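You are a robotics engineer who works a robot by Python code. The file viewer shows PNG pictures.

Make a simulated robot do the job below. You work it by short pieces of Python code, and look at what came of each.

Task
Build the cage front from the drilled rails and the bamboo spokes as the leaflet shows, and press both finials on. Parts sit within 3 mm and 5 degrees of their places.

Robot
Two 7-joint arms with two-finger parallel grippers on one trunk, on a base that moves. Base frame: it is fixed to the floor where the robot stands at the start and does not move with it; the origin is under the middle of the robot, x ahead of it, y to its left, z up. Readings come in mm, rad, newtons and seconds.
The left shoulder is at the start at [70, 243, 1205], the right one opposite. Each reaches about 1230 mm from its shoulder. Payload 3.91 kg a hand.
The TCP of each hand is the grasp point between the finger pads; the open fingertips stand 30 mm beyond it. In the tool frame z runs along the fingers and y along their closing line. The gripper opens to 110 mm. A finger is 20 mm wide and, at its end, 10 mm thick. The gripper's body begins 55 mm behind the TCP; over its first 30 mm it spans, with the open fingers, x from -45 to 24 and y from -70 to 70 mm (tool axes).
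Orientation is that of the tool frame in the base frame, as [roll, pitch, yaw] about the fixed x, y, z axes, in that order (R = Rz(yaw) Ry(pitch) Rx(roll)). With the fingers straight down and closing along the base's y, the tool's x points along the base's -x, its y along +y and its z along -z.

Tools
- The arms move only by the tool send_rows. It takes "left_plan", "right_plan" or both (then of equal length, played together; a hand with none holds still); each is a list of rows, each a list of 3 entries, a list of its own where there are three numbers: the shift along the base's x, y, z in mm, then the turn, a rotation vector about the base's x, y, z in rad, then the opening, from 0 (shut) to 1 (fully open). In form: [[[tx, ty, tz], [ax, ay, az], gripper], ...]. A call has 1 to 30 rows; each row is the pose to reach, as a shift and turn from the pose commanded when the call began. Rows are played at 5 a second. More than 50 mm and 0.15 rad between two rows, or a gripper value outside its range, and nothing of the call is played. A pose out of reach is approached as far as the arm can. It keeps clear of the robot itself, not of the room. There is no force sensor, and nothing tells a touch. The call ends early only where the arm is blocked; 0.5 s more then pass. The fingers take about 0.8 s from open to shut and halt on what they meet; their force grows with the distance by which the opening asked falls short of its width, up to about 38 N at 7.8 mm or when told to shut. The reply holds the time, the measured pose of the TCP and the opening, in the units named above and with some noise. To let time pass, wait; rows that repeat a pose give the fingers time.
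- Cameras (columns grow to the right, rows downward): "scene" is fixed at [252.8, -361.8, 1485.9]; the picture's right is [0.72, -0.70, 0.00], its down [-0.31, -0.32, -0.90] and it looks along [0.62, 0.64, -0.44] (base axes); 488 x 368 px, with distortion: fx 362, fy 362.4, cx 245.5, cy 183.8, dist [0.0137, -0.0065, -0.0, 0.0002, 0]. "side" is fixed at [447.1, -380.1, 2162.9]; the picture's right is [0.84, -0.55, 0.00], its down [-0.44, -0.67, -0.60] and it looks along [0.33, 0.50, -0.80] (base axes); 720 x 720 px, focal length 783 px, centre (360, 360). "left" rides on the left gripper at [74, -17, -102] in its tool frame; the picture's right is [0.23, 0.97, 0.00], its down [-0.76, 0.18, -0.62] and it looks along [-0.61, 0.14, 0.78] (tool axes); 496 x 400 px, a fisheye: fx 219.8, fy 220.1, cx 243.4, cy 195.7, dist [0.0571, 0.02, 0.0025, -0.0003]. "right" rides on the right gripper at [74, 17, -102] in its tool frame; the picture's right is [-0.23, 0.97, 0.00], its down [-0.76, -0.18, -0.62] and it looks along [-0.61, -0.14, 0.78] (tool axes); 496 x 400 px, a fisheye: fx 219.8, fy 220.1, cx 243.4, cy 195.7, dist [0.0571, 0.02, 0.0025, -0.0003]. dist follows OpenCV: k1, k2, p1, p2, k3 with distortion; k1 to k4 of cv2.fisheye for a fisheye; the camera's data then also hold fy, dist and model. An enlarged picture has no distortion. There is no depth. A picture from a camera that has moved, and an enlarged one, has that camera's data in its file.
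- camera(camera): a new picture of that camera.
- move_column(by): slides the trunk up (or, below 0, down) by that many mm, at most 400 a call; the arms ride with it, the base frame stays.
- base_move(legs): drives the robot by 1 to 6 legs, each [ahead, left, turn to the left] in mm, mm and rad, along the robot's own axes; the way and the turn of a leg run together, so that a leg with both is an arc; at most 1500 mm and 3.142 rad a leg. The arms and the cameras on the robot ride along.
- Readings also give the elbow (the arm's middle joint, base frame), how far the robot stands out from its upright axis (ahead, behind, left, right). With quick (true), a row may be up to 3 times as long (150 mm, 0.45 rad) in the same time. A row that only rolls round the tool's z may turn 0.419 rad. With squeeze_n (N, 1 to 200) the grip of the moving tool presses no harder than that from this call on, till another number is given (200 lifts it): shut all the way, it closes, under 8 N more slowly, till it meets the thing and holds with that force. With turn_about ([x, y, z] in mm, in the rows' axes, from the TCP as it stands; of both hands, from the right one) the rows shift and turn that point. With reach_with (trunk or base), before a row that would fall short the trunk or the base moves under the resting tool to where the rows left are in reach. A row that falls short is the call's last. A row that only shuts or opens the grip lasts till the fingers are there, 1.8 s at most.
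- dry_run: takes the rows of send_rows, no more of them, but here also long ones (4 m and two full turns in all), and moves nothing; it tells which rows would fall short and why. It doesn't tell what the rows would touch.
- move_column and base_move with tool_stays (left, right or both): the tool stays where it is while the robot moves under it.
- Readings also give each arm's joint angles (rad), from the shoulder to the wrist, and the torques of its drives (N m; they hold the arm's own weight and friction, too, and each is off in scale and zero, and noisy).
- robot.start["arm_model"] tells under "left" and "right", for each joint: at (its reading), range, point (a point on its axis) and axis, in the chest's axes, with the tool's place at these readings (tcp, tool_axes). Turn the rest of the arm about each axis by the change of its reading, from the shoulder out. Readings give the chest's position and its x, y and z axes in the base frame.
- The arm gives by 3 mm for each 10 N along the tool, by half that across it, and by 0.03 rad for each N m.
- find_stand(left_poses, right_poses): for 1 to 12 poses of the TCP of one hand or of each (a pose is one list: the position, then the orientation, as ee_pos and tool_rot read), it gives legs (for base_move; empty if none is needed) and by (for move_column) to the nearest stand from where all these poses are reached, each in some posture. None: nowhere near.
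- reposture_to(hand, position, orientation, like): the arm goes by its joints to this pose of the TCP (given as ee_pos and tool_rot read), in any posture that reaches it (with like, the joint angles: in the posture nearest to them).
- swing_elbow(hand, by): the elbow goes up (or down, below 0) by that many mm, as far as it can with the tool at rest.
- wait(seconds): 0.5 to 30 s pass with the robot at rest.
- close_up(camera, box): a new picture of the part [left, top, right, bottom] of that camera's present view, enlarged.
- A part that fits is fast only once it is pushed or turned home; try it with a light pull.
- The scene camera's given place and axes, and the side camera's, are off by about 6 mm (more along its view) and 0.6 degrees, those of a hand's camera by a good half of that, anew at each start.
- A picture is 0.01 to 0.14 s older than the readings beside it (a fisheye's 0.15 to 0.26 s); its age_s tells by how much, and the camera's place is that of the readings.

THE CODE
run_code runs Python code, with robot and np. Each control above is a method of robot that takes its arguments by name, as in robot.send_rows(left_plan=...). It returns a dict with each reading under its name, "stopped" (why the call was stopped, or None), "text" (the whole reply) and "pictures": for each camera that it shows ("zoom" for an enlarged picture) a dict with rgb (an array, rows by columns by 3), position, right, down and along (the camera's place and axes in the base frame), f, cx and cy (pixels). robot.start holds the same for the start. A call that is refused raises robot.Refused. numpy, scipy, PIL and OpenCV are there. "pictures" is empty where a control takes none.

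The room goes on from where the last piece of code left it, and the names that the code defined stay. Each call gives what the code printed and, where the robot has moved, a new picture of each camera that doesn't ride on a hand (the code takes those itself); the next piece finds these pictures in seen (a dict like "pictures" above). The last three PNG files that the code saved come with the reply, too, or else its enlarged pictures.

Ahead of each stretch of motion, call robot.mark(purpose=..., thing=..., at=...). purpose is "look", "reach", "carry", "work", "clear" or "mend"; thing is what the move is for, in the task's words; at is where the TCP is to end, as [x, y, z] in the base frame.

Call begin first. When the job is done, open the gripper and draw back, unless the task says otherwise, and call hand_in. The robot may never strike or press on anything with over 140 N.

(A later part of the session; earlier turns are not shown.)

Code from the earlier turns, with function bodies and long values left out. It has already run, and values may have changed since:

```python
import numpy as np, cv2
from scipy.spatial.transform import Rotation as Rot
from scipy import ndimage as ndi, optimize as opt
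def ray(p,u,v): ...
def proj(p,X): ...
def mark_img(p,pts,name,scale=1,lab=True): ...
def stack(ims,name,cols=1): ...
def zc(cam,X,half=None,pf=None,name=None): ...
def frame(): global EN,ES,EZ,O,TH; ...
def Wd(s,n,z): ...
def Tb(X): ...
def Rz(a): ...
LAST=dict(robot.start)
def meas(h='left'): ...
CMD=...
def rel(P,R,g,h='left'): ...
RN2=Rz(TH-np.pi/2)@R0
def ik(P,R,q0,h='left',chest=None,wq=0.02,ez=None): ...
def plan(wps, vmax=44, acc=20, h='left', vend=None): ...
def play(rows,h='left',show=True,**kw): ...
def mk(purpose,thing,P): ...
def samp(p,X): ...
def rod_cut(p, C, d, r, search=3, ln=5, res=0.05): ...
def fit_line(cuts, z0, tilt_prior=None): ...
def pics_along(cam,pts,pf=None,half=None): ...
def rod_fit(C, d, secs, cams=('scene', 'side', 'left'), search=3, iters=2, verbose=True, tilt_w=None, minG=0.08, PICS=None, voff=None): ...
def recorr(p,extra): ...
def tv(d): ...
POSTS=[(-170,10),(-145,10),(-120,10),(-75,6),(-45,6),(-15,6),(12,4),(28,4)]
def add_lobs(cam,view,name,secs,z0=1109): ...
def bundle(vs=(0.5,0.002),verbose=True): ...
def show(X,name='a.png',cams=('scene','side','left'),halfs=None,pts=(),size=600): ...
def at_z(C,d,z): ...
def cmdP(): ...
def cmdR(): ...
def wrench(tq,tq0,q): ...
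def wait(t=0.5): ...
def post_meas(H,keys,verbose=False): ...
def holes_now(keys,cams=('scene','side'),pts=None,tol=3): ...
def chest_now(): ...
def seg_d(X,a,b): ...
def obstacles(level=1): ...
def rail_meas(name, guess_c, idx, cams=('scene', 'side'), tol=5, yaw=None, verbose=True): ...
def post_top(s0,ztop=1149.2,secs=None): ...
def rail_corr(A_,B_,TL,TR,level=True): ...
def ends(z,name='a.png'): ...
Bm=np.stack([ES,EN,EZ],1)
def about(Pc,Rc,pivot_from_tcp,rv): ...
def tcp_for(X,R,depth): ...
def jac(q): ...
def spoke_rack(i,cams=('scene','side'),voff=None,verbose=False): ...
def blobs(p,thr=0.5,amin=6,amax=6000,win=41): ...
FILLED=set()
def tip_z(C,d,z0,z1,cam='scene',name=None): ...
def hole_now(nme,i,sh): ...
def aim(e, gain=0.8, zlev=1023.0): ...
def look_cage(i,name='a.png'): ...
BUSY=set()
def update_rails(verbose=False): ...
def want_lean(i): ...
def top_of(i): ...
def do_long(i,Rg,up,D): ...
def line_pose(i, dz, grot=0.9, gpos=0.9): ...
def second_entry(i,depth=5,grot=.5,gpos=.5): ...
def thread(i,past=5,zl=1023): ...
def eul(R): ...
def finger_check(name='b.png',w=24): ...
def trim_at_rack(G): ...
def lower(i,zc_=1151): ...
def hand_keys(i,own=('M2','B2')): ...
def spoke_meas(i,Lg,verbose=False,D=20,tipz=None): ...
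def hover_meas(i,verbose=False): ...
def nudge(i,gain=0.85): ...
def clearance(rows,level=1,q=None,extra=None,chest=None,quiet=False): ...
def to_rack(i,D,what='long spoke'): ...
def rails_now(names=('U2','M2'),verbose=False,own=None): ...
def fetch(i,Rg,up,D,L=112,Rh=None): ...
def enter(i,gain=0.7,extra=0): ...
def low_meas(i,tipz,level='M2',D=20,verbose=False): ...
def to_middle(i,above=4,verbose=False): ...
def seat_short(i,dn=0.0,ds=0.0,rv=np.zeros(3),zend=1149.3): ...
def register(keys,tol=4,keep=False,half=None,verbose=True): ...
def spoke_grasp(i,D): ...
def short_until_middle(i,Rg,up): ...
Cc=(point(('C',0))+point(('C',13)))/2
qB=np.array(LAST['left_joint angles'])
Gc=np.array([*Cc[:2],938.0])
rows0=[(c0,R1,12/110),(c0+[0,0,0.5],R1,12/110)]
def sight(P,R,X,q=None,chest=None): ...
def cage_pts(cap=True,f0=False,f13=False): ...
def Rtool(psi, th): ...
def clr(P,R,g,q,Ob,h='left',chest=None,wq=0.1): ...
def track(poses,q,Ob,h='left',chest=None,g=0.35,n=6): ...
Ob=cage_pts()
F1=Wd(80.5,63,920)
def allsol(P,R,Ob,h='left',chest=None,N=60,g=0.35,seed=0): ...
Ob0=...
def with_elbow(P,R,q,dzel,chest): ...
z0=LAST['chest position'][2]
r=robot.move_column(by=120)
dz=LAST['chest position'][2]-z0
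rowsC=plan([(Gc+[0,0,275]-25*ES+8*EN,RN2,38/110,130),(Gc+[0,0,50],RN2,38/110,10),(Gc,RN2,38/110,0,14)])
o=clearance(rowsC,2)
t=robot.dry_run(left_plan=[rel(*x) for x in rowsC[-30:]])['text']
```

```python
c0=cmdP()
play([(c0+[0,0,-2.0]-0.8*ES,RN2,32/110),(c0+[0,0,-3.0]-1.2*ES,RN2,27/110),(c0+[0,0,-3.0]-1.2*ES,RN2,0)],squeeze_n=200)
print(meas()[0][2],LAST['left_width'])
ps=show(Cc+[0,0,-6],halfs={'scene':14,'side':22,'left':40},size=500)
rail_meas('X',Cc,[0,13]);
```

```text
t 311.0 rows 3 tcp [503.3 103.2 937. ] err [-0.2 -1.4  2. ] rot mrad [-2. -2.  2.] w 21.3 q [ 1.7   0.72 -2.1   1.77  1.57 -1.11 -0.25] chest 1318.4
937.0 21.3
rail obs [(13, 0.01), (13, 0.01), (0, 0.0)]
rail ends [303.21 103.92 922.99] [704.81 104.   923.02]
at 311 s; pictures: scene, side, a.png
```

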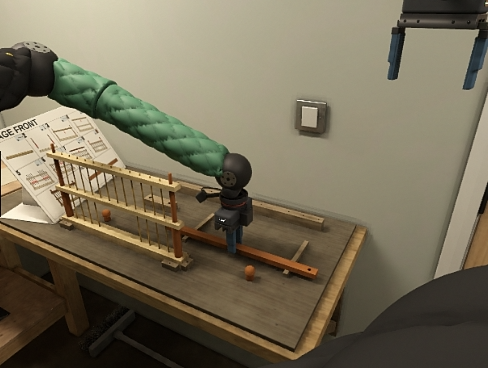

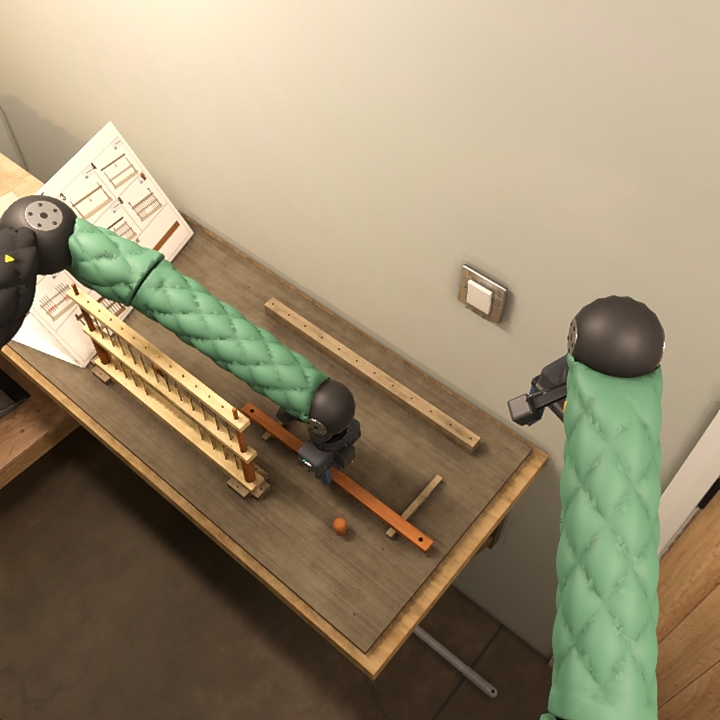

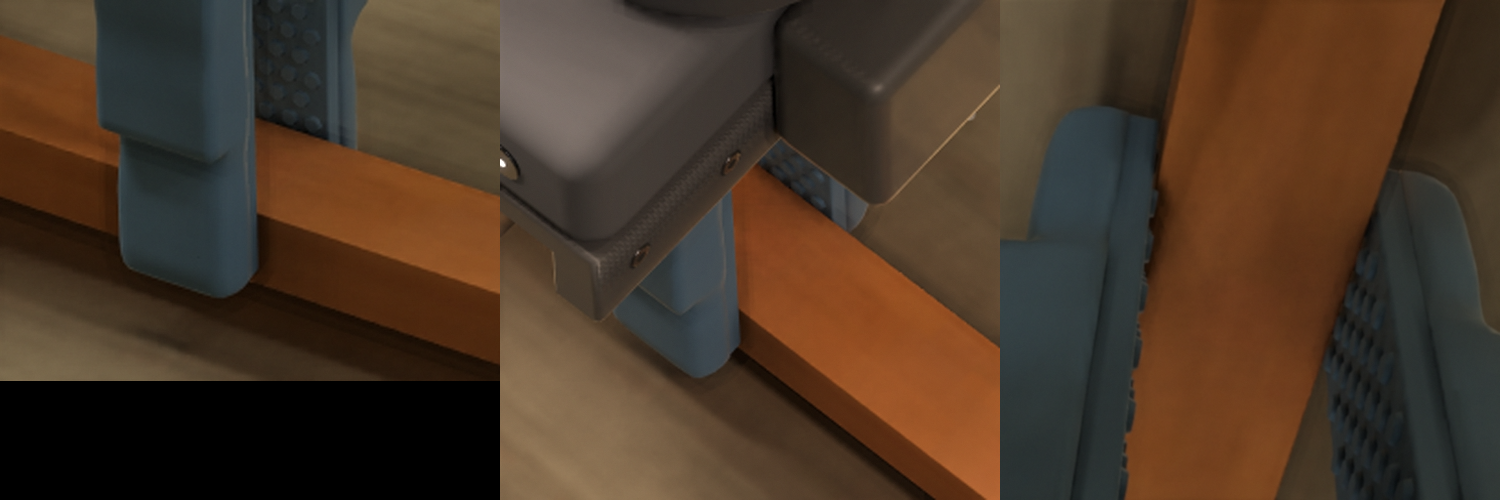

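```python
TL=Wd(0.37,0.28,1168);TR=Wd(402.11,0.14,1168)
Ph=(TL+TR)/2+[0,0,13.0]-1.2*ES-0.7*EN
c0=cmdP()
rows=plan([(c0+[0,0,25],RN2,0,10,14),(Wd(470,100,1222),RN2,0,80),(Ph+[0,0,42],RN2,0,30),(Ph,RN2,0,0,10)],vmax=40,acc=12)
o=clearance(rows,2)
for P,R,g in rows:
    T=Tb(P)
    if T[1]<45: assert T[2]-26>1154.5,T
print(np.array([Tb(r[0]) for r in rows]).round(0).tolist())
t=robot.dry_run(left_plan=[rel(*x) for x in rows[-30:]])['text'];print(t,len(rows));assert 'every row' in t
mk('carry','cap rail',Wd(201.2,0.2,1148.7))
play(rows)
ends(1160)
A_,B_=rail_meas('X',meas()[0]+[0,0,-14],[0,13])
sh,D=rail_corr(A_,B_,TL,TR)
```

```text
min clearance arm/body/camera/fingers [37. 55. 47. 33.] ik err 0.0 q end [ 2.12  1.43 -2.04  2.16  1.68 -1.6  -0.56] elbow [-202. -298. 1354.]
[[503.0, 105.0, 943.0], [503.0, 105.0, 957.0], [502.0, 104.0, 974.0], [498.0, 104.0, 1002.0], [493.0, 103.0, 1039.0], [489.0, 103.0, 1077.0], [484.0, 102.0, 1115.0], [478.0, 101.0, 1153.0], [465.0, 97.0, 1189.0], [437.0, 88.0, 1214.0], [402.0, 75.0, 1222.0], [366.0, 61.0, 1222.0], [330.0, 48.0, 1223.0], [293.0, 34.0, 1223.0], [260.0, 22.0, 1223.0], [234.0, 12.0, 1223.0], [215.0, 5.0, 1221.0], [206.0, 2.0, 1214.0], [202.0, 0.0, 1206.0], [200.0, -0.0, 1196.0], [200.0, -0.0, 1187.0], [200.0, -0.0, 1181.0]]
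every row is in reach 22
t 315.9 rows 22 tcp [ 199.7    0.4 1181.6] err [-0.4  0.9  0.6] rot mrad [-2. -2.  2.] w 21.3 q [ 2.09  1.42 -2.    2.15  1.67 -1.59 -0.56] chest 1319.7
rail obs [(0, 0.07), (0, 0.09), (13, 0.02), (13, 0.03)]
rail ends [   0.67   -1.01 1167.17] [ 402.27   -0.59 1166.96]
shift -0.23 1.01 turn mrad -0.5 -1.4
at 316 s; pictures: scene, side, a.png
```

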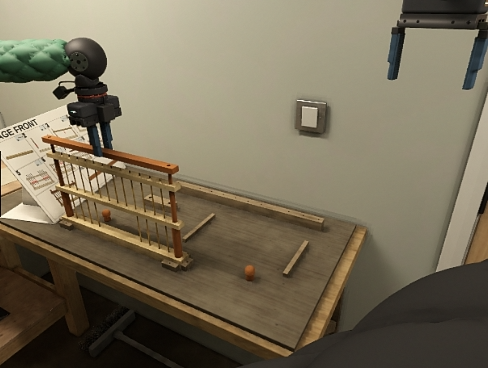

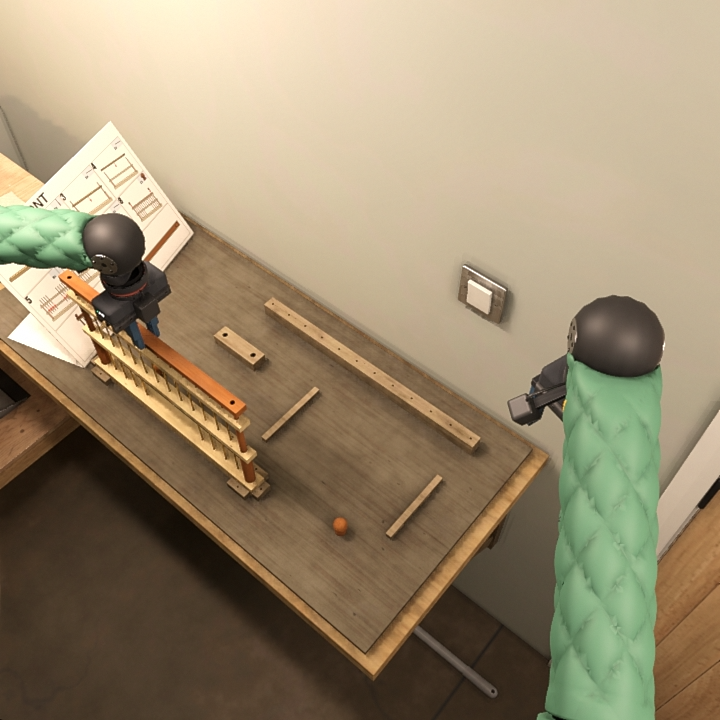

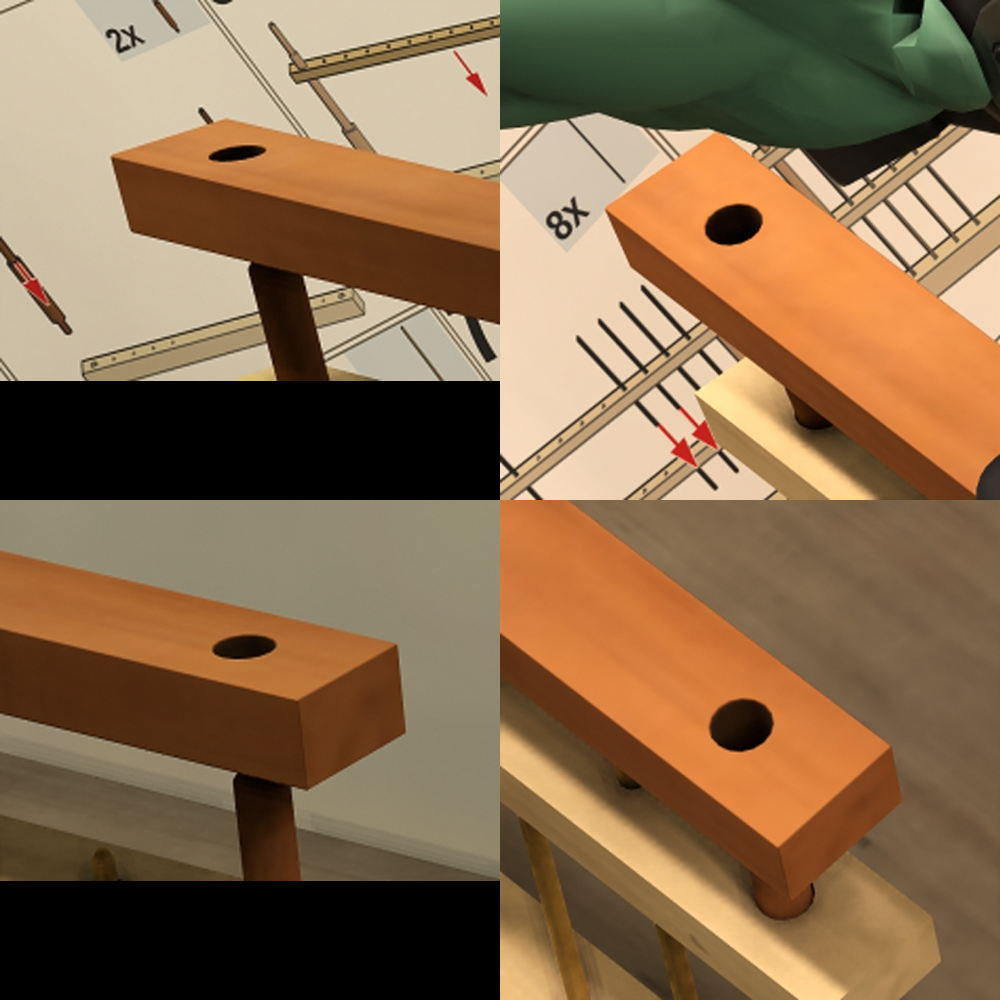

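```python
mk('work','cap rail',Wd(201.2,0.2,1148.7))
c0=cmdP();R0_=cmdR();rv=Rot.from_matrix(D).as_rotvec()*0.7
dzs=np.cumsum([1.2,1.4,1.6,1.8,2,2.4,3,3.5,3.5,2.6]);print(dzs[-1])
rows=[(c0+sh*0.75*min((k+1)/2,1)+[0,0,-z],Rot.from_rotvec(rv*min((k+1)/2,1)).as_matrix()@R0_,0) for k,z in enumerate(dzs)]
play(rows)
ends(1135)
A_,B_=rail_meas('X',meas()[0]+[0,0,-14.5],[0,13])
for s0 in (0.5,402.3):
    T_,d=post_top(s0,secs=POSTS[:6]);print('post',Tb(T_).round(2),tv(d).round(1))
```

```text
23.0
t 318.2 rows 10 tcp [ 198.8    0.9 1157.8] err [-1.1  0.6 -0.2] rot mrad [-3.  0.  3.] w 21.3 q [ 2.07  1.43 -2.03  2.16  1.64 -1.55 -0.56] chest 1320.9
rail obs [(0, 0.23), (0, 0.17), (13, 0.0)]
rail ends [   2.42   -1.09 1146.01] [ 404.03   -2.   1145.45]
post [   0.01   -0.24 1149.2 ] [-0.8 -3.4]
post [ 402.07   -0.02 1149.2 ] [-1.1  0.3]
at 318 s; pictures: scene, side, a.png
```

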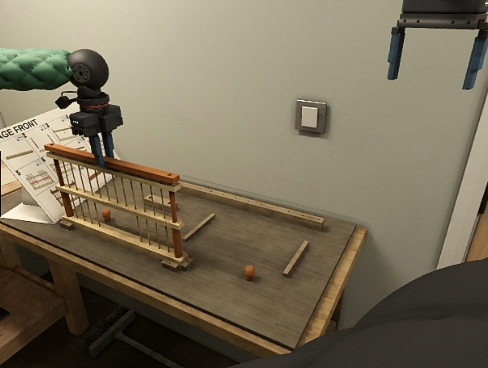

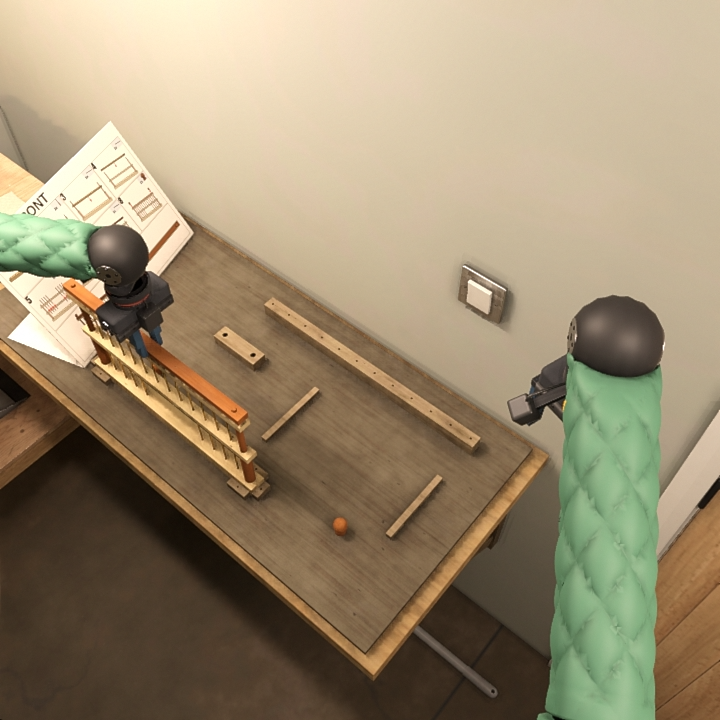

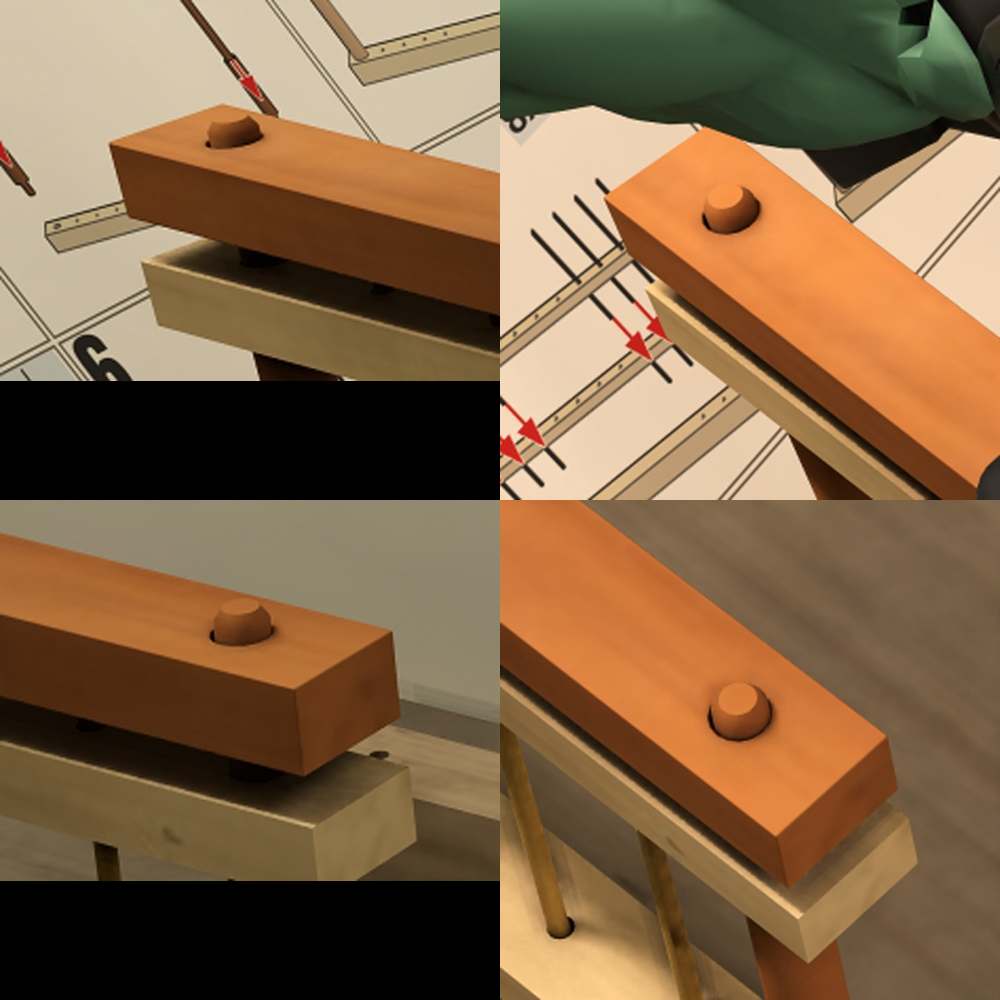

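```python
c0=cmdP();R0_=cmdR();tq0=LAST['left_joint torques']
dzs=np.cumsum([1.4,1.4,1.4,1.4,1.4,1.3,1.0]);print(dzs[-1])
play([(c0+0.2*ES*min((k+1)/2,1)+[0,0,-z],R0_,0) for k,z in enumerate(dzs)])
ends(1128)
print(wrench(LAST['left_joint torques'],tq0,np.array(LAST['left_joint angles'])))
```

```text
9.3
t 319.9 rows 7 tcp [ 200.4   -0.3 1150.3] err [ 0.4 -0.5  1.6] rot mrad [-1.  0.  3.] w 21.3 q [ 2.05  1.43 -2.04  2.16  1.63 -1.54 -0.55] chest 1321.0
(array([0.714, 0.933, 2.248]), array([-0.305,  0.258,  0.054]))
at 320 s; pictures: scene, side, a.png
```

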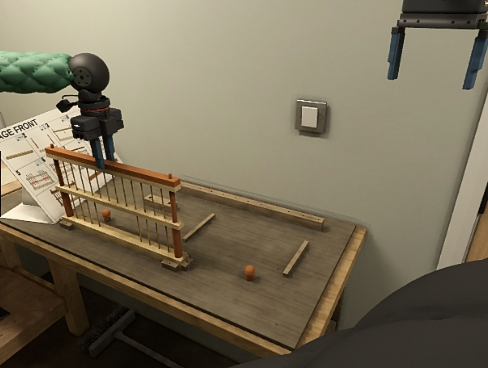

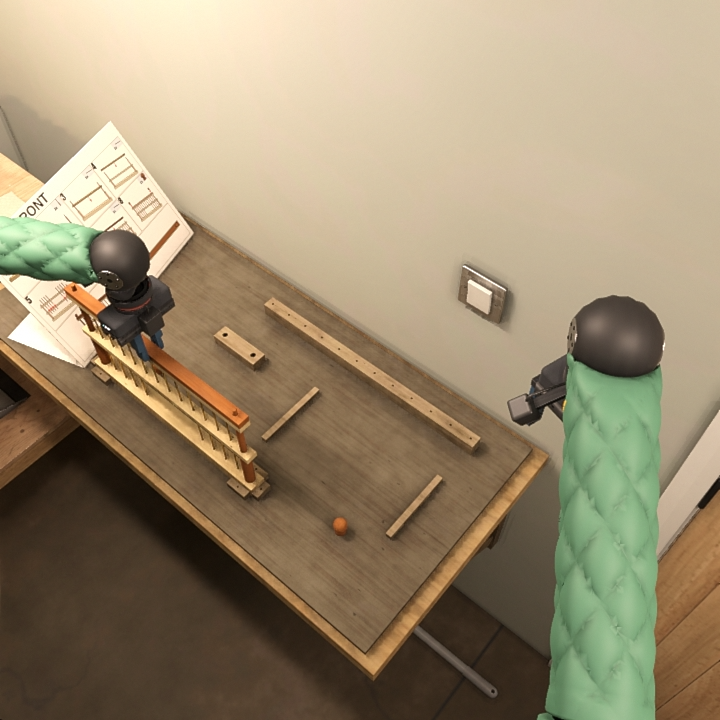

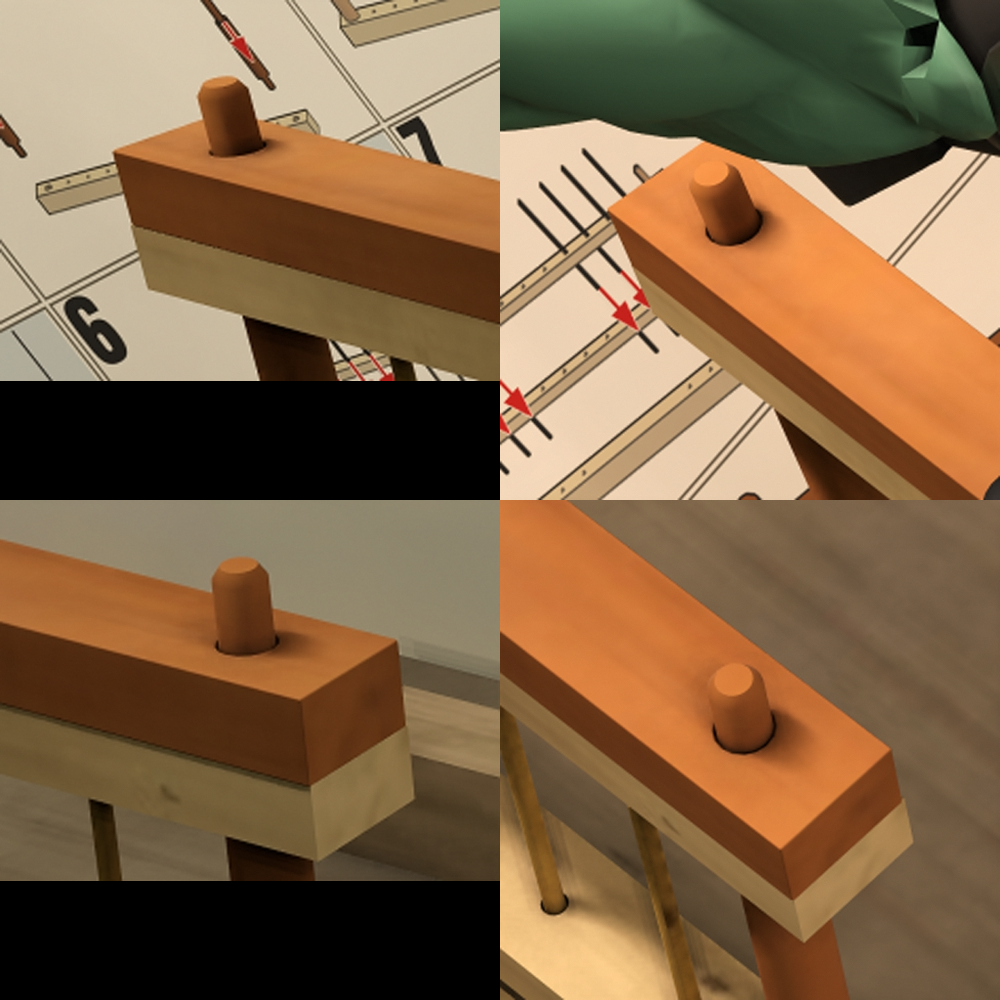

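```python
ims=[];PF={}
for nm,X in (('f1',Wd(80.5,63,914)),('f2',Wd(584.6,36,914))):
    for cam in ('scene','side'):
        p=zc(cam,X,{'scene':14,'side':16}[cam]);PF[nm,cam]=p;ims.append(mark_img(p,[proj(p,X+[0,0,-17]),proj(p,X+[0,0,18.5])],None,700/p['rgb'].shape[1],False))
stack(ims,'a.png',2)
```

```text
at 320 s; pictures: a.png
```

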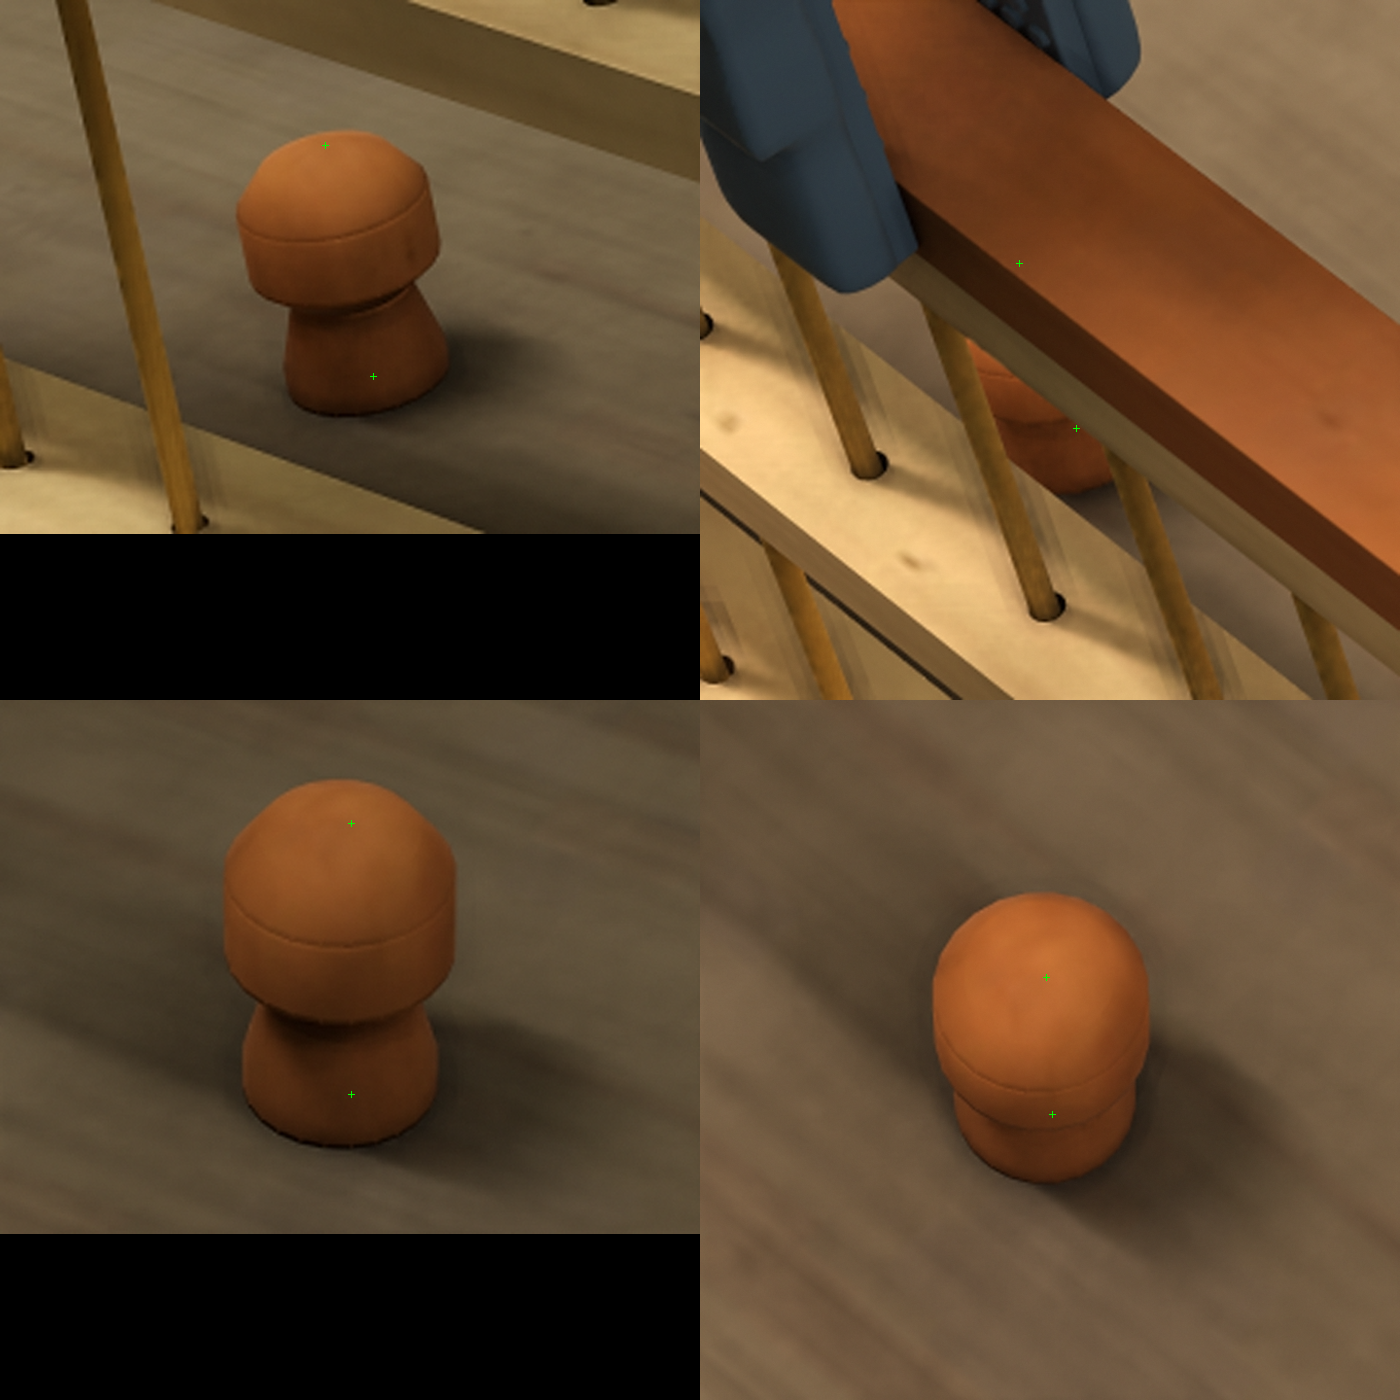

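```python
def sil_pts(p,X,thr=None,rad=30):
    im=ndi.gaussian_filter(p['rgb'].astype(float),(1,1,0));f=np.log(im[...,0]+8)-np.log(im[...,1]+8)
    u,v=proj(p,X);u,v=int(u),int(v);fin=np.median(f[v-8:v+8,u-8:u+8]);bg=np.median(f)
    thr=thr or (fin+bg)/2;lab,n=ndi.label(f>thr);m=ndi.binary_fill_holes(lab==lab[v,u])
    cs,_=cv2.findContours(cv2.resize(m.astype(np.uint8),None,fx=2,fy=2,interpolation=cv2.INTER_NEAREST),cv2.RETR_EXTERNAL,cv2.CHAIN_APPROX_NONE)
    c=max(cs,key=len)[:,0,:].astype(float)/2-0.25;return c[::max(len(c)//200,1)]
def rays_of(p,c):
    D=np.array([ray(p,u,v)[1] for u,v in c]);return np.array(p['position'],float),D
def rev_res(o,D,F,ax,prof):
    hs=np.concatenate([np.linspace(a[0],b[0],14) for a,b in zip(prof[:-1],prof[1:])]);rs=np.concatenate([np.linspace(a[1],b[1],14) for a,b in zip(prof[:-1],prof[1:])])
    t=((F-o)@ax+hs[None,:])/(D@ax)[:,None];X=o+D[:,None,:]*t[...,None]-F-hs[None,:,None]*ax
    rho=np.linalg.norm(X,axis=2);g=rho-rs;k=g.argmin(1);ii=np.arange(len(D));u=X[ii,k]/np.maximum(rho[ii,k],1e-6)[:,None]
    tg=np.cross(ax,u);nn=np.cross(tg,D);nn/=np.linalg.norm(nn,axis=1,keepdims=True)
    return g[ii,k]*np.abs((nn*u).sum(1))
def mkprof(x): return [(0,x[0]),(x[1],x[2]),(x[3],x[4]),(x[5],x[4]),(x[6],x[7]),(x[8],x[9])]
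SP={k:sil_pts(PF[k],Wd(*(((80.5,63) if k[0]=='f1' else (584.6,36))+(921,)))) for k in (('f1','scene'),('f2','scene'),('f2','side'))}
RY={k:rays_of(PF[k],SP[k]) for k in SP}
def f(x):
    pr=mkprof(x[5:]);return np.concatenate([rev_res(*RY[k],Wd(x[0],x[1],x[4]) if k[0]=='f1' else Wd(x[2],x[3],x[4]),EZ,pr) for k in RY]+[0.05*(x[5:]-x0[5:])])
x0=np.array([80.5,63,584.6,36,897,10,12,7,18,12,27.5,34,7.5,36.5,2.])
s=opt.least_squares(f,x0,loss='cauchy',f_scale=0.2);print(s.x.round(2),np.median(np.abs(s.fun)).round(3))
PROF=mkprof(s.x[5:]);FIN1=Wd(s.x[0],s.x[1],s.x[4]);FIN2=Wd(s.x[2],s.x[3],s.x[4])
def draw_rev(p,F,ax,prof,scale):
    im=mark_img(p,[],None,scale,False);e1=np.cross(ax,ES);e1/=np.linalg.norm(e1);e2=np.cross(ax,e1)
    for h,r in prof:
        for a in np.linspace(0,2*np.pi,60):
            u,v=proj(p,F+ax*h+r*(np.cos(a)*e1+np.sin(a)*e2));cv2.circle(im,(int((u+.5)*scale),int((v+.5)*scale)),1,(0,255,0),-1)
    return im
stack([draw_rev(PF[k],FIN1 if k[0]=='f1' else FIN2,EZ,PROF,650/PF[k]['rgb'].shape[1]) for k in PF],'a.png',2)
```

```text
[ 80.46  62.38 582.77  36.78 897.73  10.21  14.47   7.8   17.76  11.89  27.37  32.34   8.37  35.82   1.82] 0.054
at 320 s; pictures: a.png
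```

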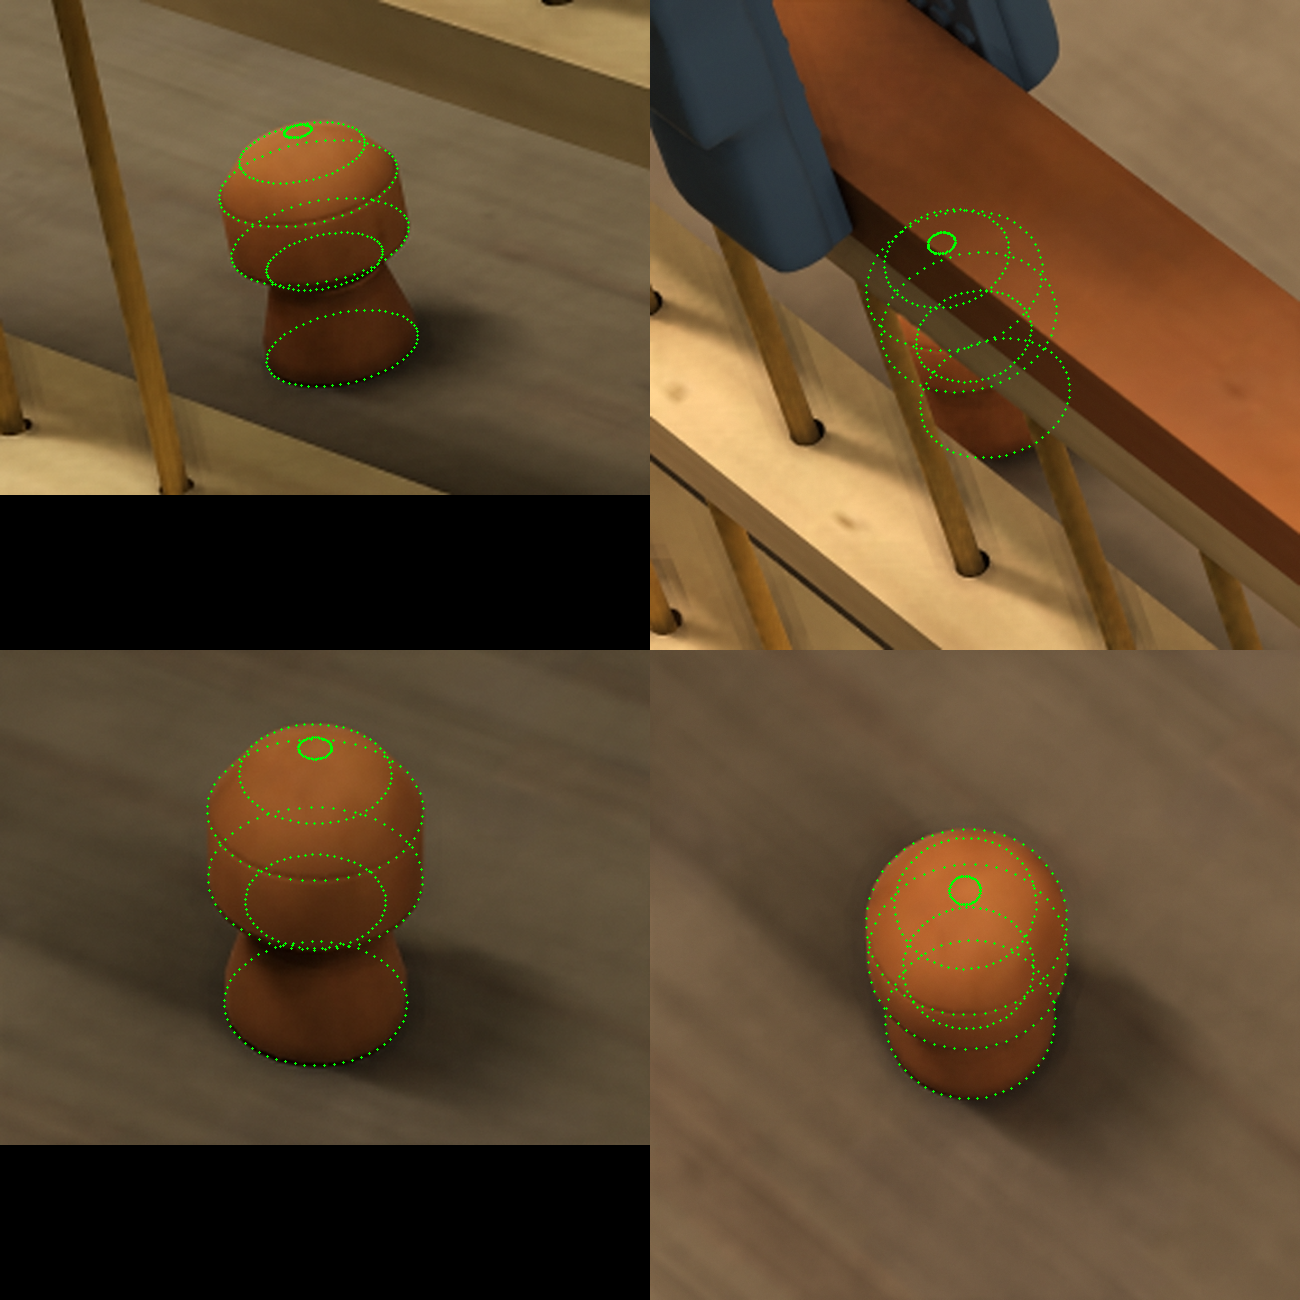

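```python
Ob=cage_pts()
def clr_rows(rows,Ob,q=None):
    q=np.array(q if q is not None else LAST['left_joint angles']);out=[]
    for P,R,g in rows:
        q,o,pp=clr(P,R,g,q,Ob);out.append(o)
    out=np.array(out);print('min arm/body/cam/fing',out[:,:4].min(0).round(0),'ik',out[:,4].max().round(1),'margin',out[:,5].min().round(2),'q',q.round(2),'elbow',Tb(pp[3]).round(0));return out,q
HC=22.6
R2=Rtool(90,26);G2=FIN2+[0,0,HC]-R2@[0.5,0,13]
c0=cmdP();R1=cmdR();b2=np.array([0,0,-1.5])
rows0=[(c0,R1,36/110)]
sv=CMD['left'];CMD['left']=list(rows0[-1])
rows=plan([(c0+[0,0,58],R1,38/110,25),(G2+[0,0,255]+40*EN-20*ES,R2,46/110,110),(G2+b2-R2[:,2]*50,R2,46/110,12),(G2+b2,R2,46/110,0,14)])
CMD['left']=sv
o,qF2=clr_rows(rows[1:],Ob)
print(np.c_[np.array([Tb(r[0]) for r in rows[1:]]).round(0),o[:,:4].round(0)])
print(robot.dry_run(left_plan=[rel(*x) for x in rows[-30:]])['text'],len(rows))
Pp=Wd(402.1,0.1,1134.8+HC)-R2@[0.5,0,13]
q,o_,pp=track([(G2+[0,0,280],R2),(Pp,R2)],qF2,Ob);print('at pin',q.round(2),o_.round(0),sight(Pp,R2,Wd(402,0,1140),q))
```

```text
min arm/body/cam/fing [ 30. 104. 138.  29.] ik 0.0 margin 0.36 q [ 1.53  0.6  -1.91  1.62  1.96 -1.35 -1.95] elbow [ 140.  -25. 1280.]
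[[ 203.    1. 1195.  201.  110.  140.   34.]
 [ 225.    6. 1205.  210.  120.  148.   44.]
 [ 254.   12. 1204.  210.  118.  144.   42.]
 [ 283.   19. 1202.  209.  116.  140.   41.]
 [ 312.   26. 1201.  208.  114.  138.   40.]
 [ 341.   32. 1199.  207.  113.  140.   39.]
 [ 371.   39. 1198.  201.  107.  141.   39.]
 [ 400.   45. 1196.  199.  105.  143.   32.]
 [ 429.   52. 1194.  199.  104.  144.   29.]
 [ 458.   58. 1193.  200.  104.  146.   44.]
 [ 485.   64. 1189.  198.  106.  154.   58.]
 [ 508.   69. 1182.  193.  110.  163.   74.]
 [ 528.   72. 1171.  185.  115.  171.   88.]
 [ 550.   75. 1150.  170.  115.  178.  107.]
 [ 567.   75. 1111.  144.  110.  177.  125.]
 [ 574.   72. 1070.  116.  108.  176.  131.]
 [ 578.   68. 1028.   89.  114.  179.  131.]
 [ 581.   66.  995.   71.  115.  178.  137.]
 [ 582.   63.  976.   60.  111.  176.  138.]
 [ 583.   58.  963.   53.  109.  172.  135.]
 [ 583.   52.  951.   44.  107.  169.  133.]
 [ 583.   46.  939.   35.  106.  166.  132.]
 [ 583.   42.  931.   30.  106.  164.  132.]]
every row is in reach 24
at pin [ 1.81  0.99 -1.83  1.93  2.1  -1.64 -1.93] [160.  69. 105.   0.   0.   0.] {'scene': array([178., 347.,  75., 115.]), 'side': array([130., 342.,  34., 102.])}
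at 320 s; pictures: scene, side
```

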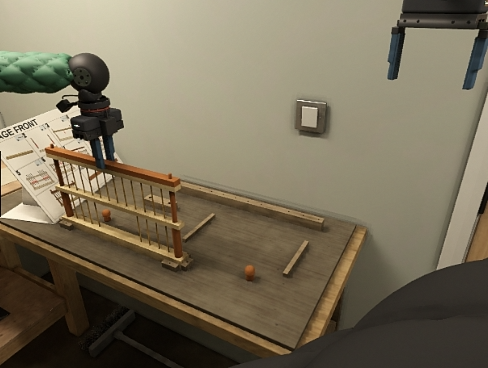

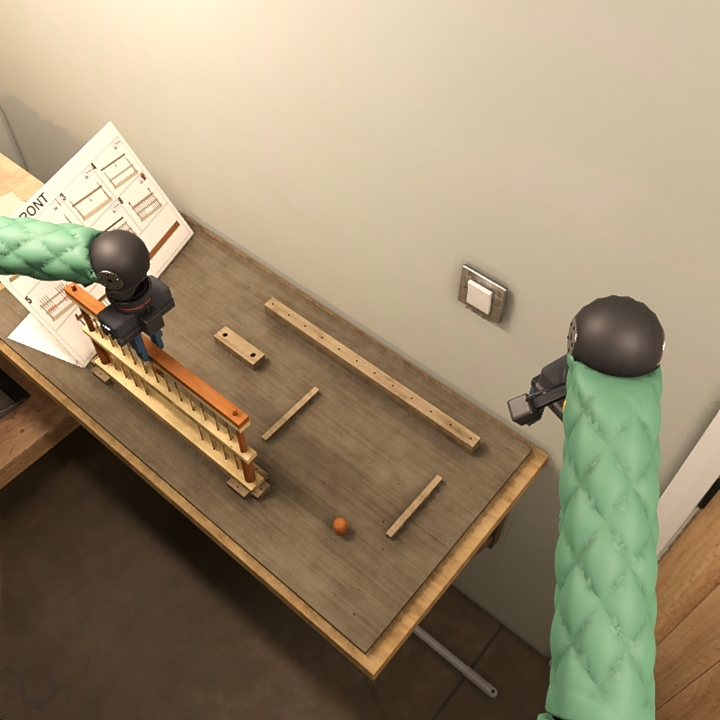

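```python
mk('clear','cap rail',c0+[0,0,58]);play(rows0)
mk('reach','finial',G2);play(rows)
P,R=meas();print('pad centre - head centre',((P+R@[0.5,0,13]-FIN2-[0,0,HC])@Bm).round(1),'elbow',Tb(LAST['left_elbow']).round(0))
ims=[]
for cam,h in (('scene',18),('side',24),('left',45)):
    p=zc(cam,FIN2+[0,0,20],h);ims.append(draw_rev(p,FIN2,EZ,[PROF[0],PROF[3]],500/p['rgb'].shape[1]))
for X in (Wd(0,0,1135),Wd(201,0,1128),Wd(402,0,1135)):
    p=zc('scene',X,16);ims.append(mark_img(p,[],None,500/p['rgb'].shape[1],False))
stack(ims,'a.png',3)
```

```text
t 320.5 rows 1 tcp [ 199.2    1.6 1149.1] err [-0.9  1.3  0.4] rot mrad [-3. -1.  3.] w 36.4 q [ 2.05  1.42 -2.04  2.16  1.63 -1.54 -0.56] chest 1320.8
t 326.3 rows 24 tcp [581.2  40.1 930.9] err [-1.5 -1.9  0.2] rot mrad [-4. -4.  3.] w 45.1 q [ 1.54  0.61 -1.93  1.62  1.97 -1.33 -1.96] chest 1321.9
pad centre - head centre [-1.5 -2.  -1.3] elbow [ 138.  -40. 1299.]
at 326 s; pictures: scene, side, a.png
```

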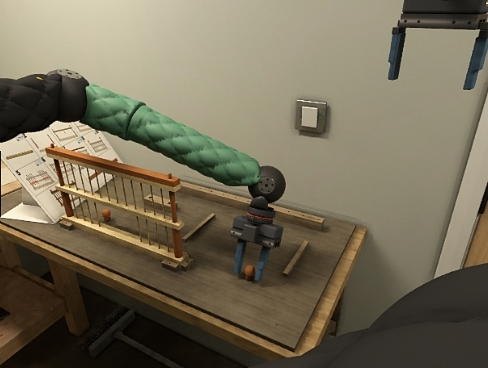

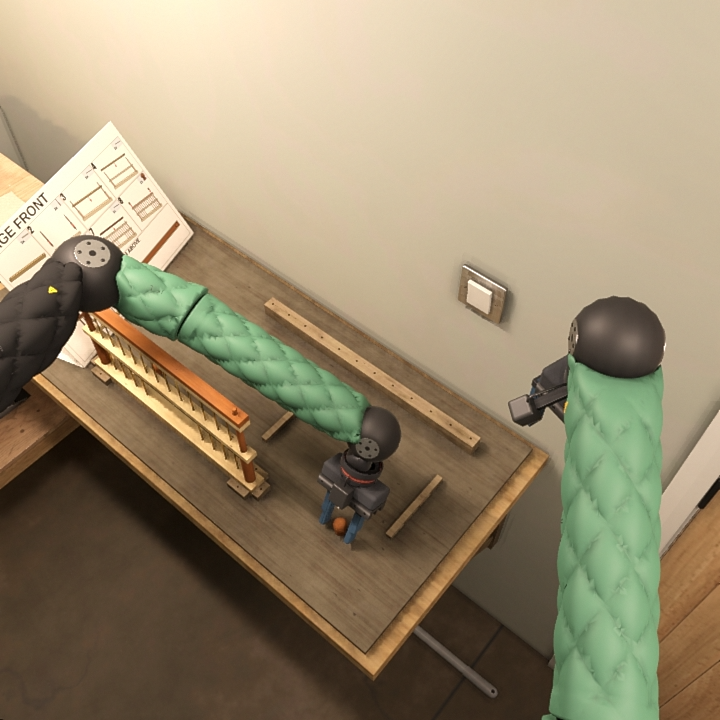

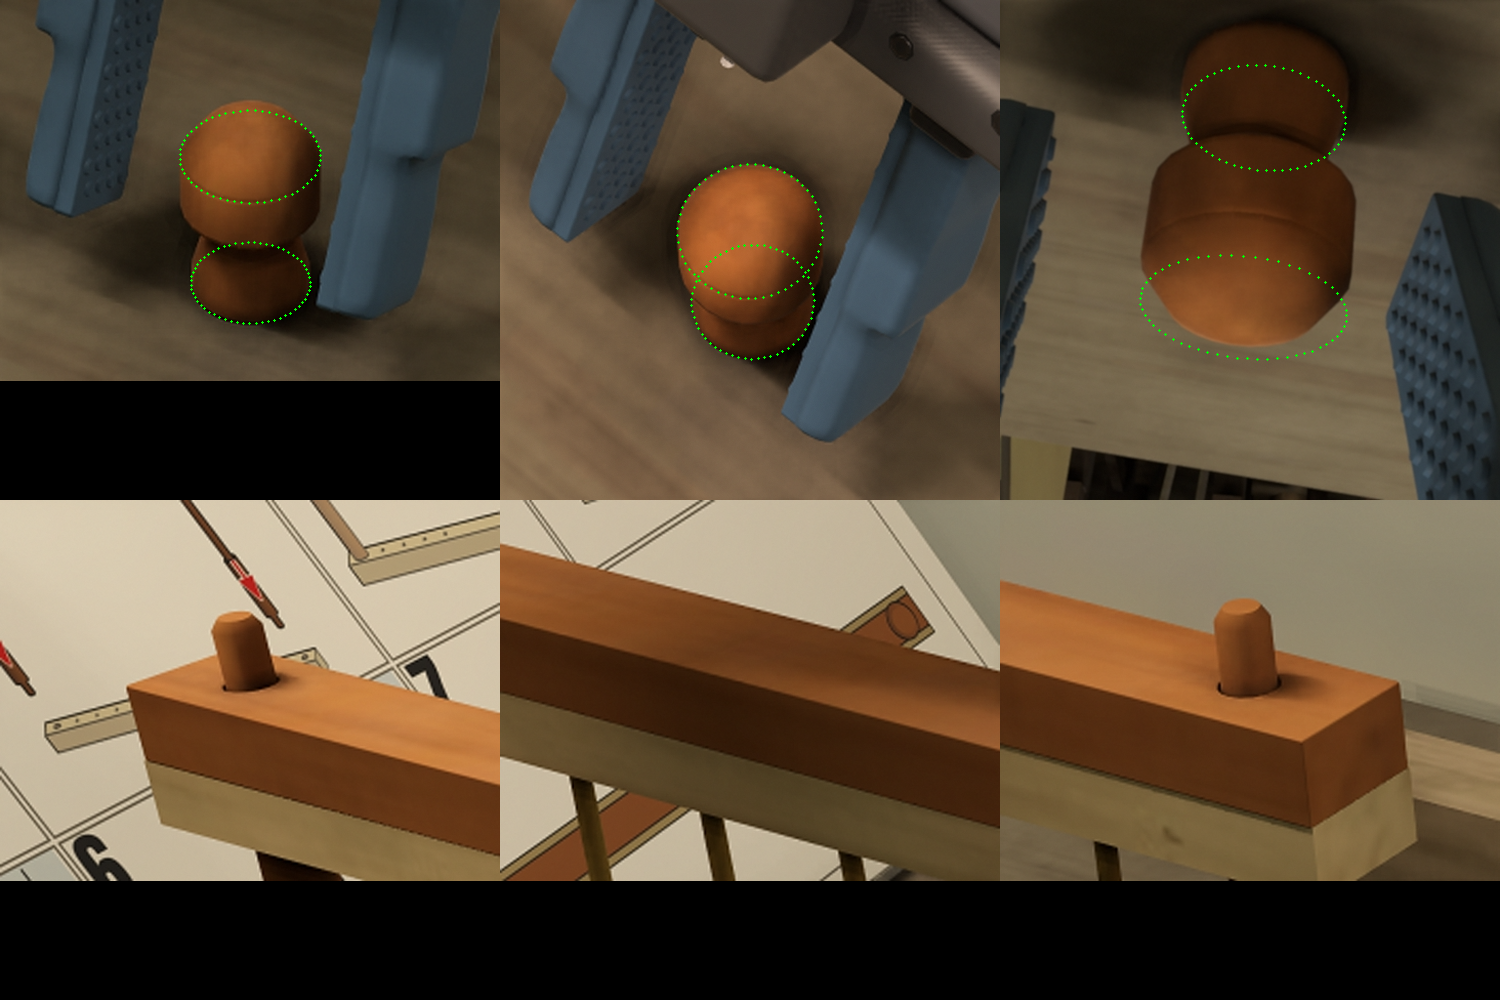

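```python
P,R=meas();w=LAST['left_width']
ims=[]
for cam,h in (('scene',18),('side',24),('left',70)):
    p=zc(cam,FIN2+[0,0,20],h);print(p.get('age_s'))
    pts=[P+R@[x+0.5,sg*w/2,z] for sg in(-1,1) for x,z in((-10,25),(10,25),(-10,0),(10,0),(0,13))]
    ims.append(mark_img(p,[proj(p,X) for X in pts],None,640/p['rgb'].shape[1],False))
stack(ims,'a.png',3)
```

```text
0.083
0.09
0.258
at 326 s; pictures: a.png
```

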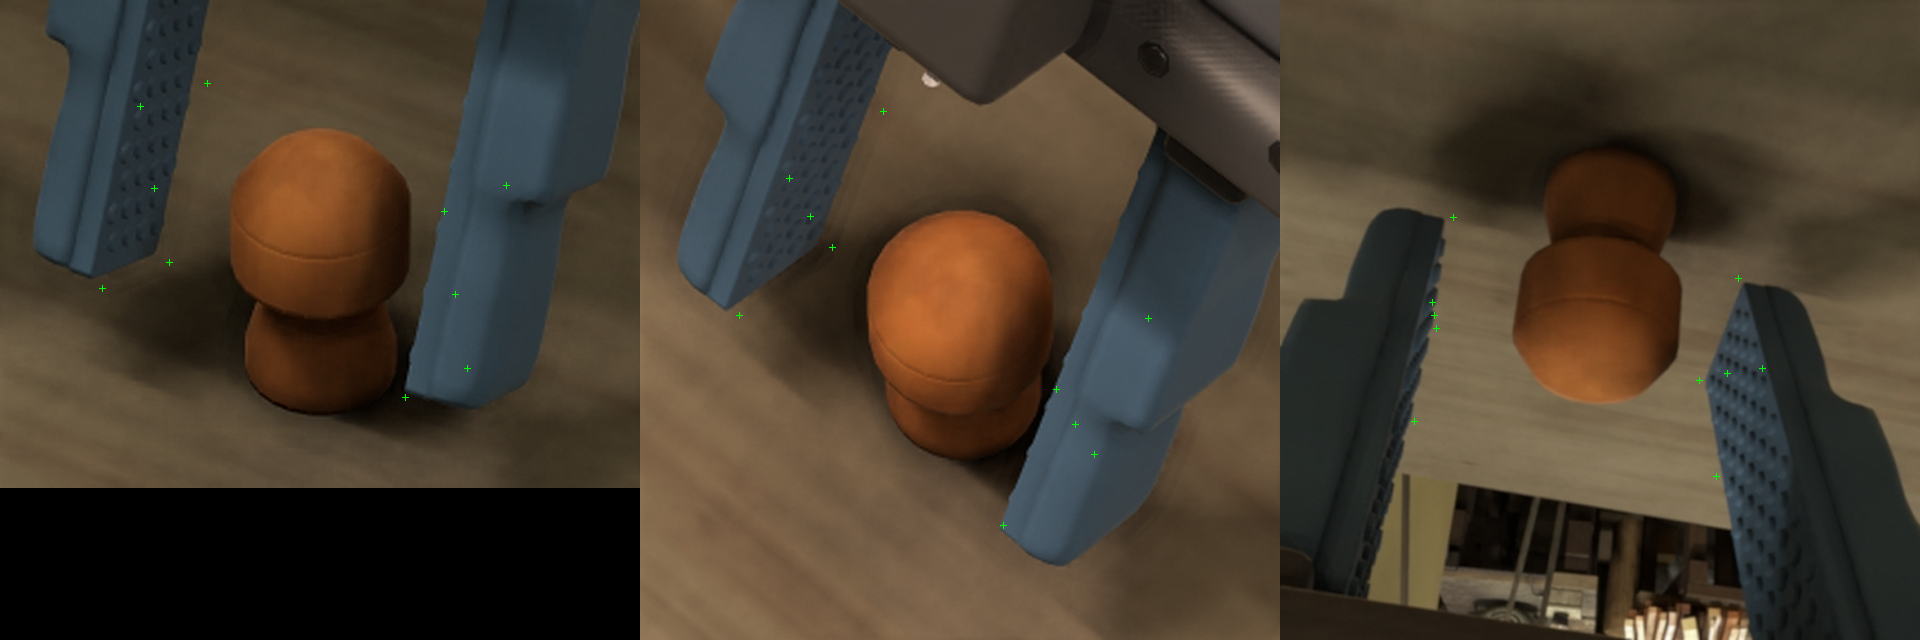

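```python
c0=cmdP();tr=1.1*ES+1.4*EN+[0,0,0.6]
play([(c0+tr*0.6,R2,36/110),(c0+tr,R2,29/110),(c0+tr,R2,0)])
P,R=meas();print('pad centre - head centre',((P+R@[0.5,0,13]-FIN2-[0,0,HC])@Bm).round(1))
ims=[]
for cam,h in (('scene',18),('side',24),('left',45)):
    p=zc(cam,FIN2+[0,0,20],h);ims.append(draw_rev(p,FIN2,EZ,[PROF[0],PROF[3]],600/p['rgb'].shape[1]))
stack(ims,'a.png',3)
```

```text
t 327.3 rows 3 tcp [582.7  43.  932.8] err [-1.1 -0.4  1.5] rot mrad [1. 0. 2.] w 22.7 q [ 1.55  0.61 -1.93  1.62  1.97 -1.33 -1.96] chest 1321.9
pad centre - head centre [-0.   1.   0.6]
at 327 s; pictures: scene, side, a.png
```

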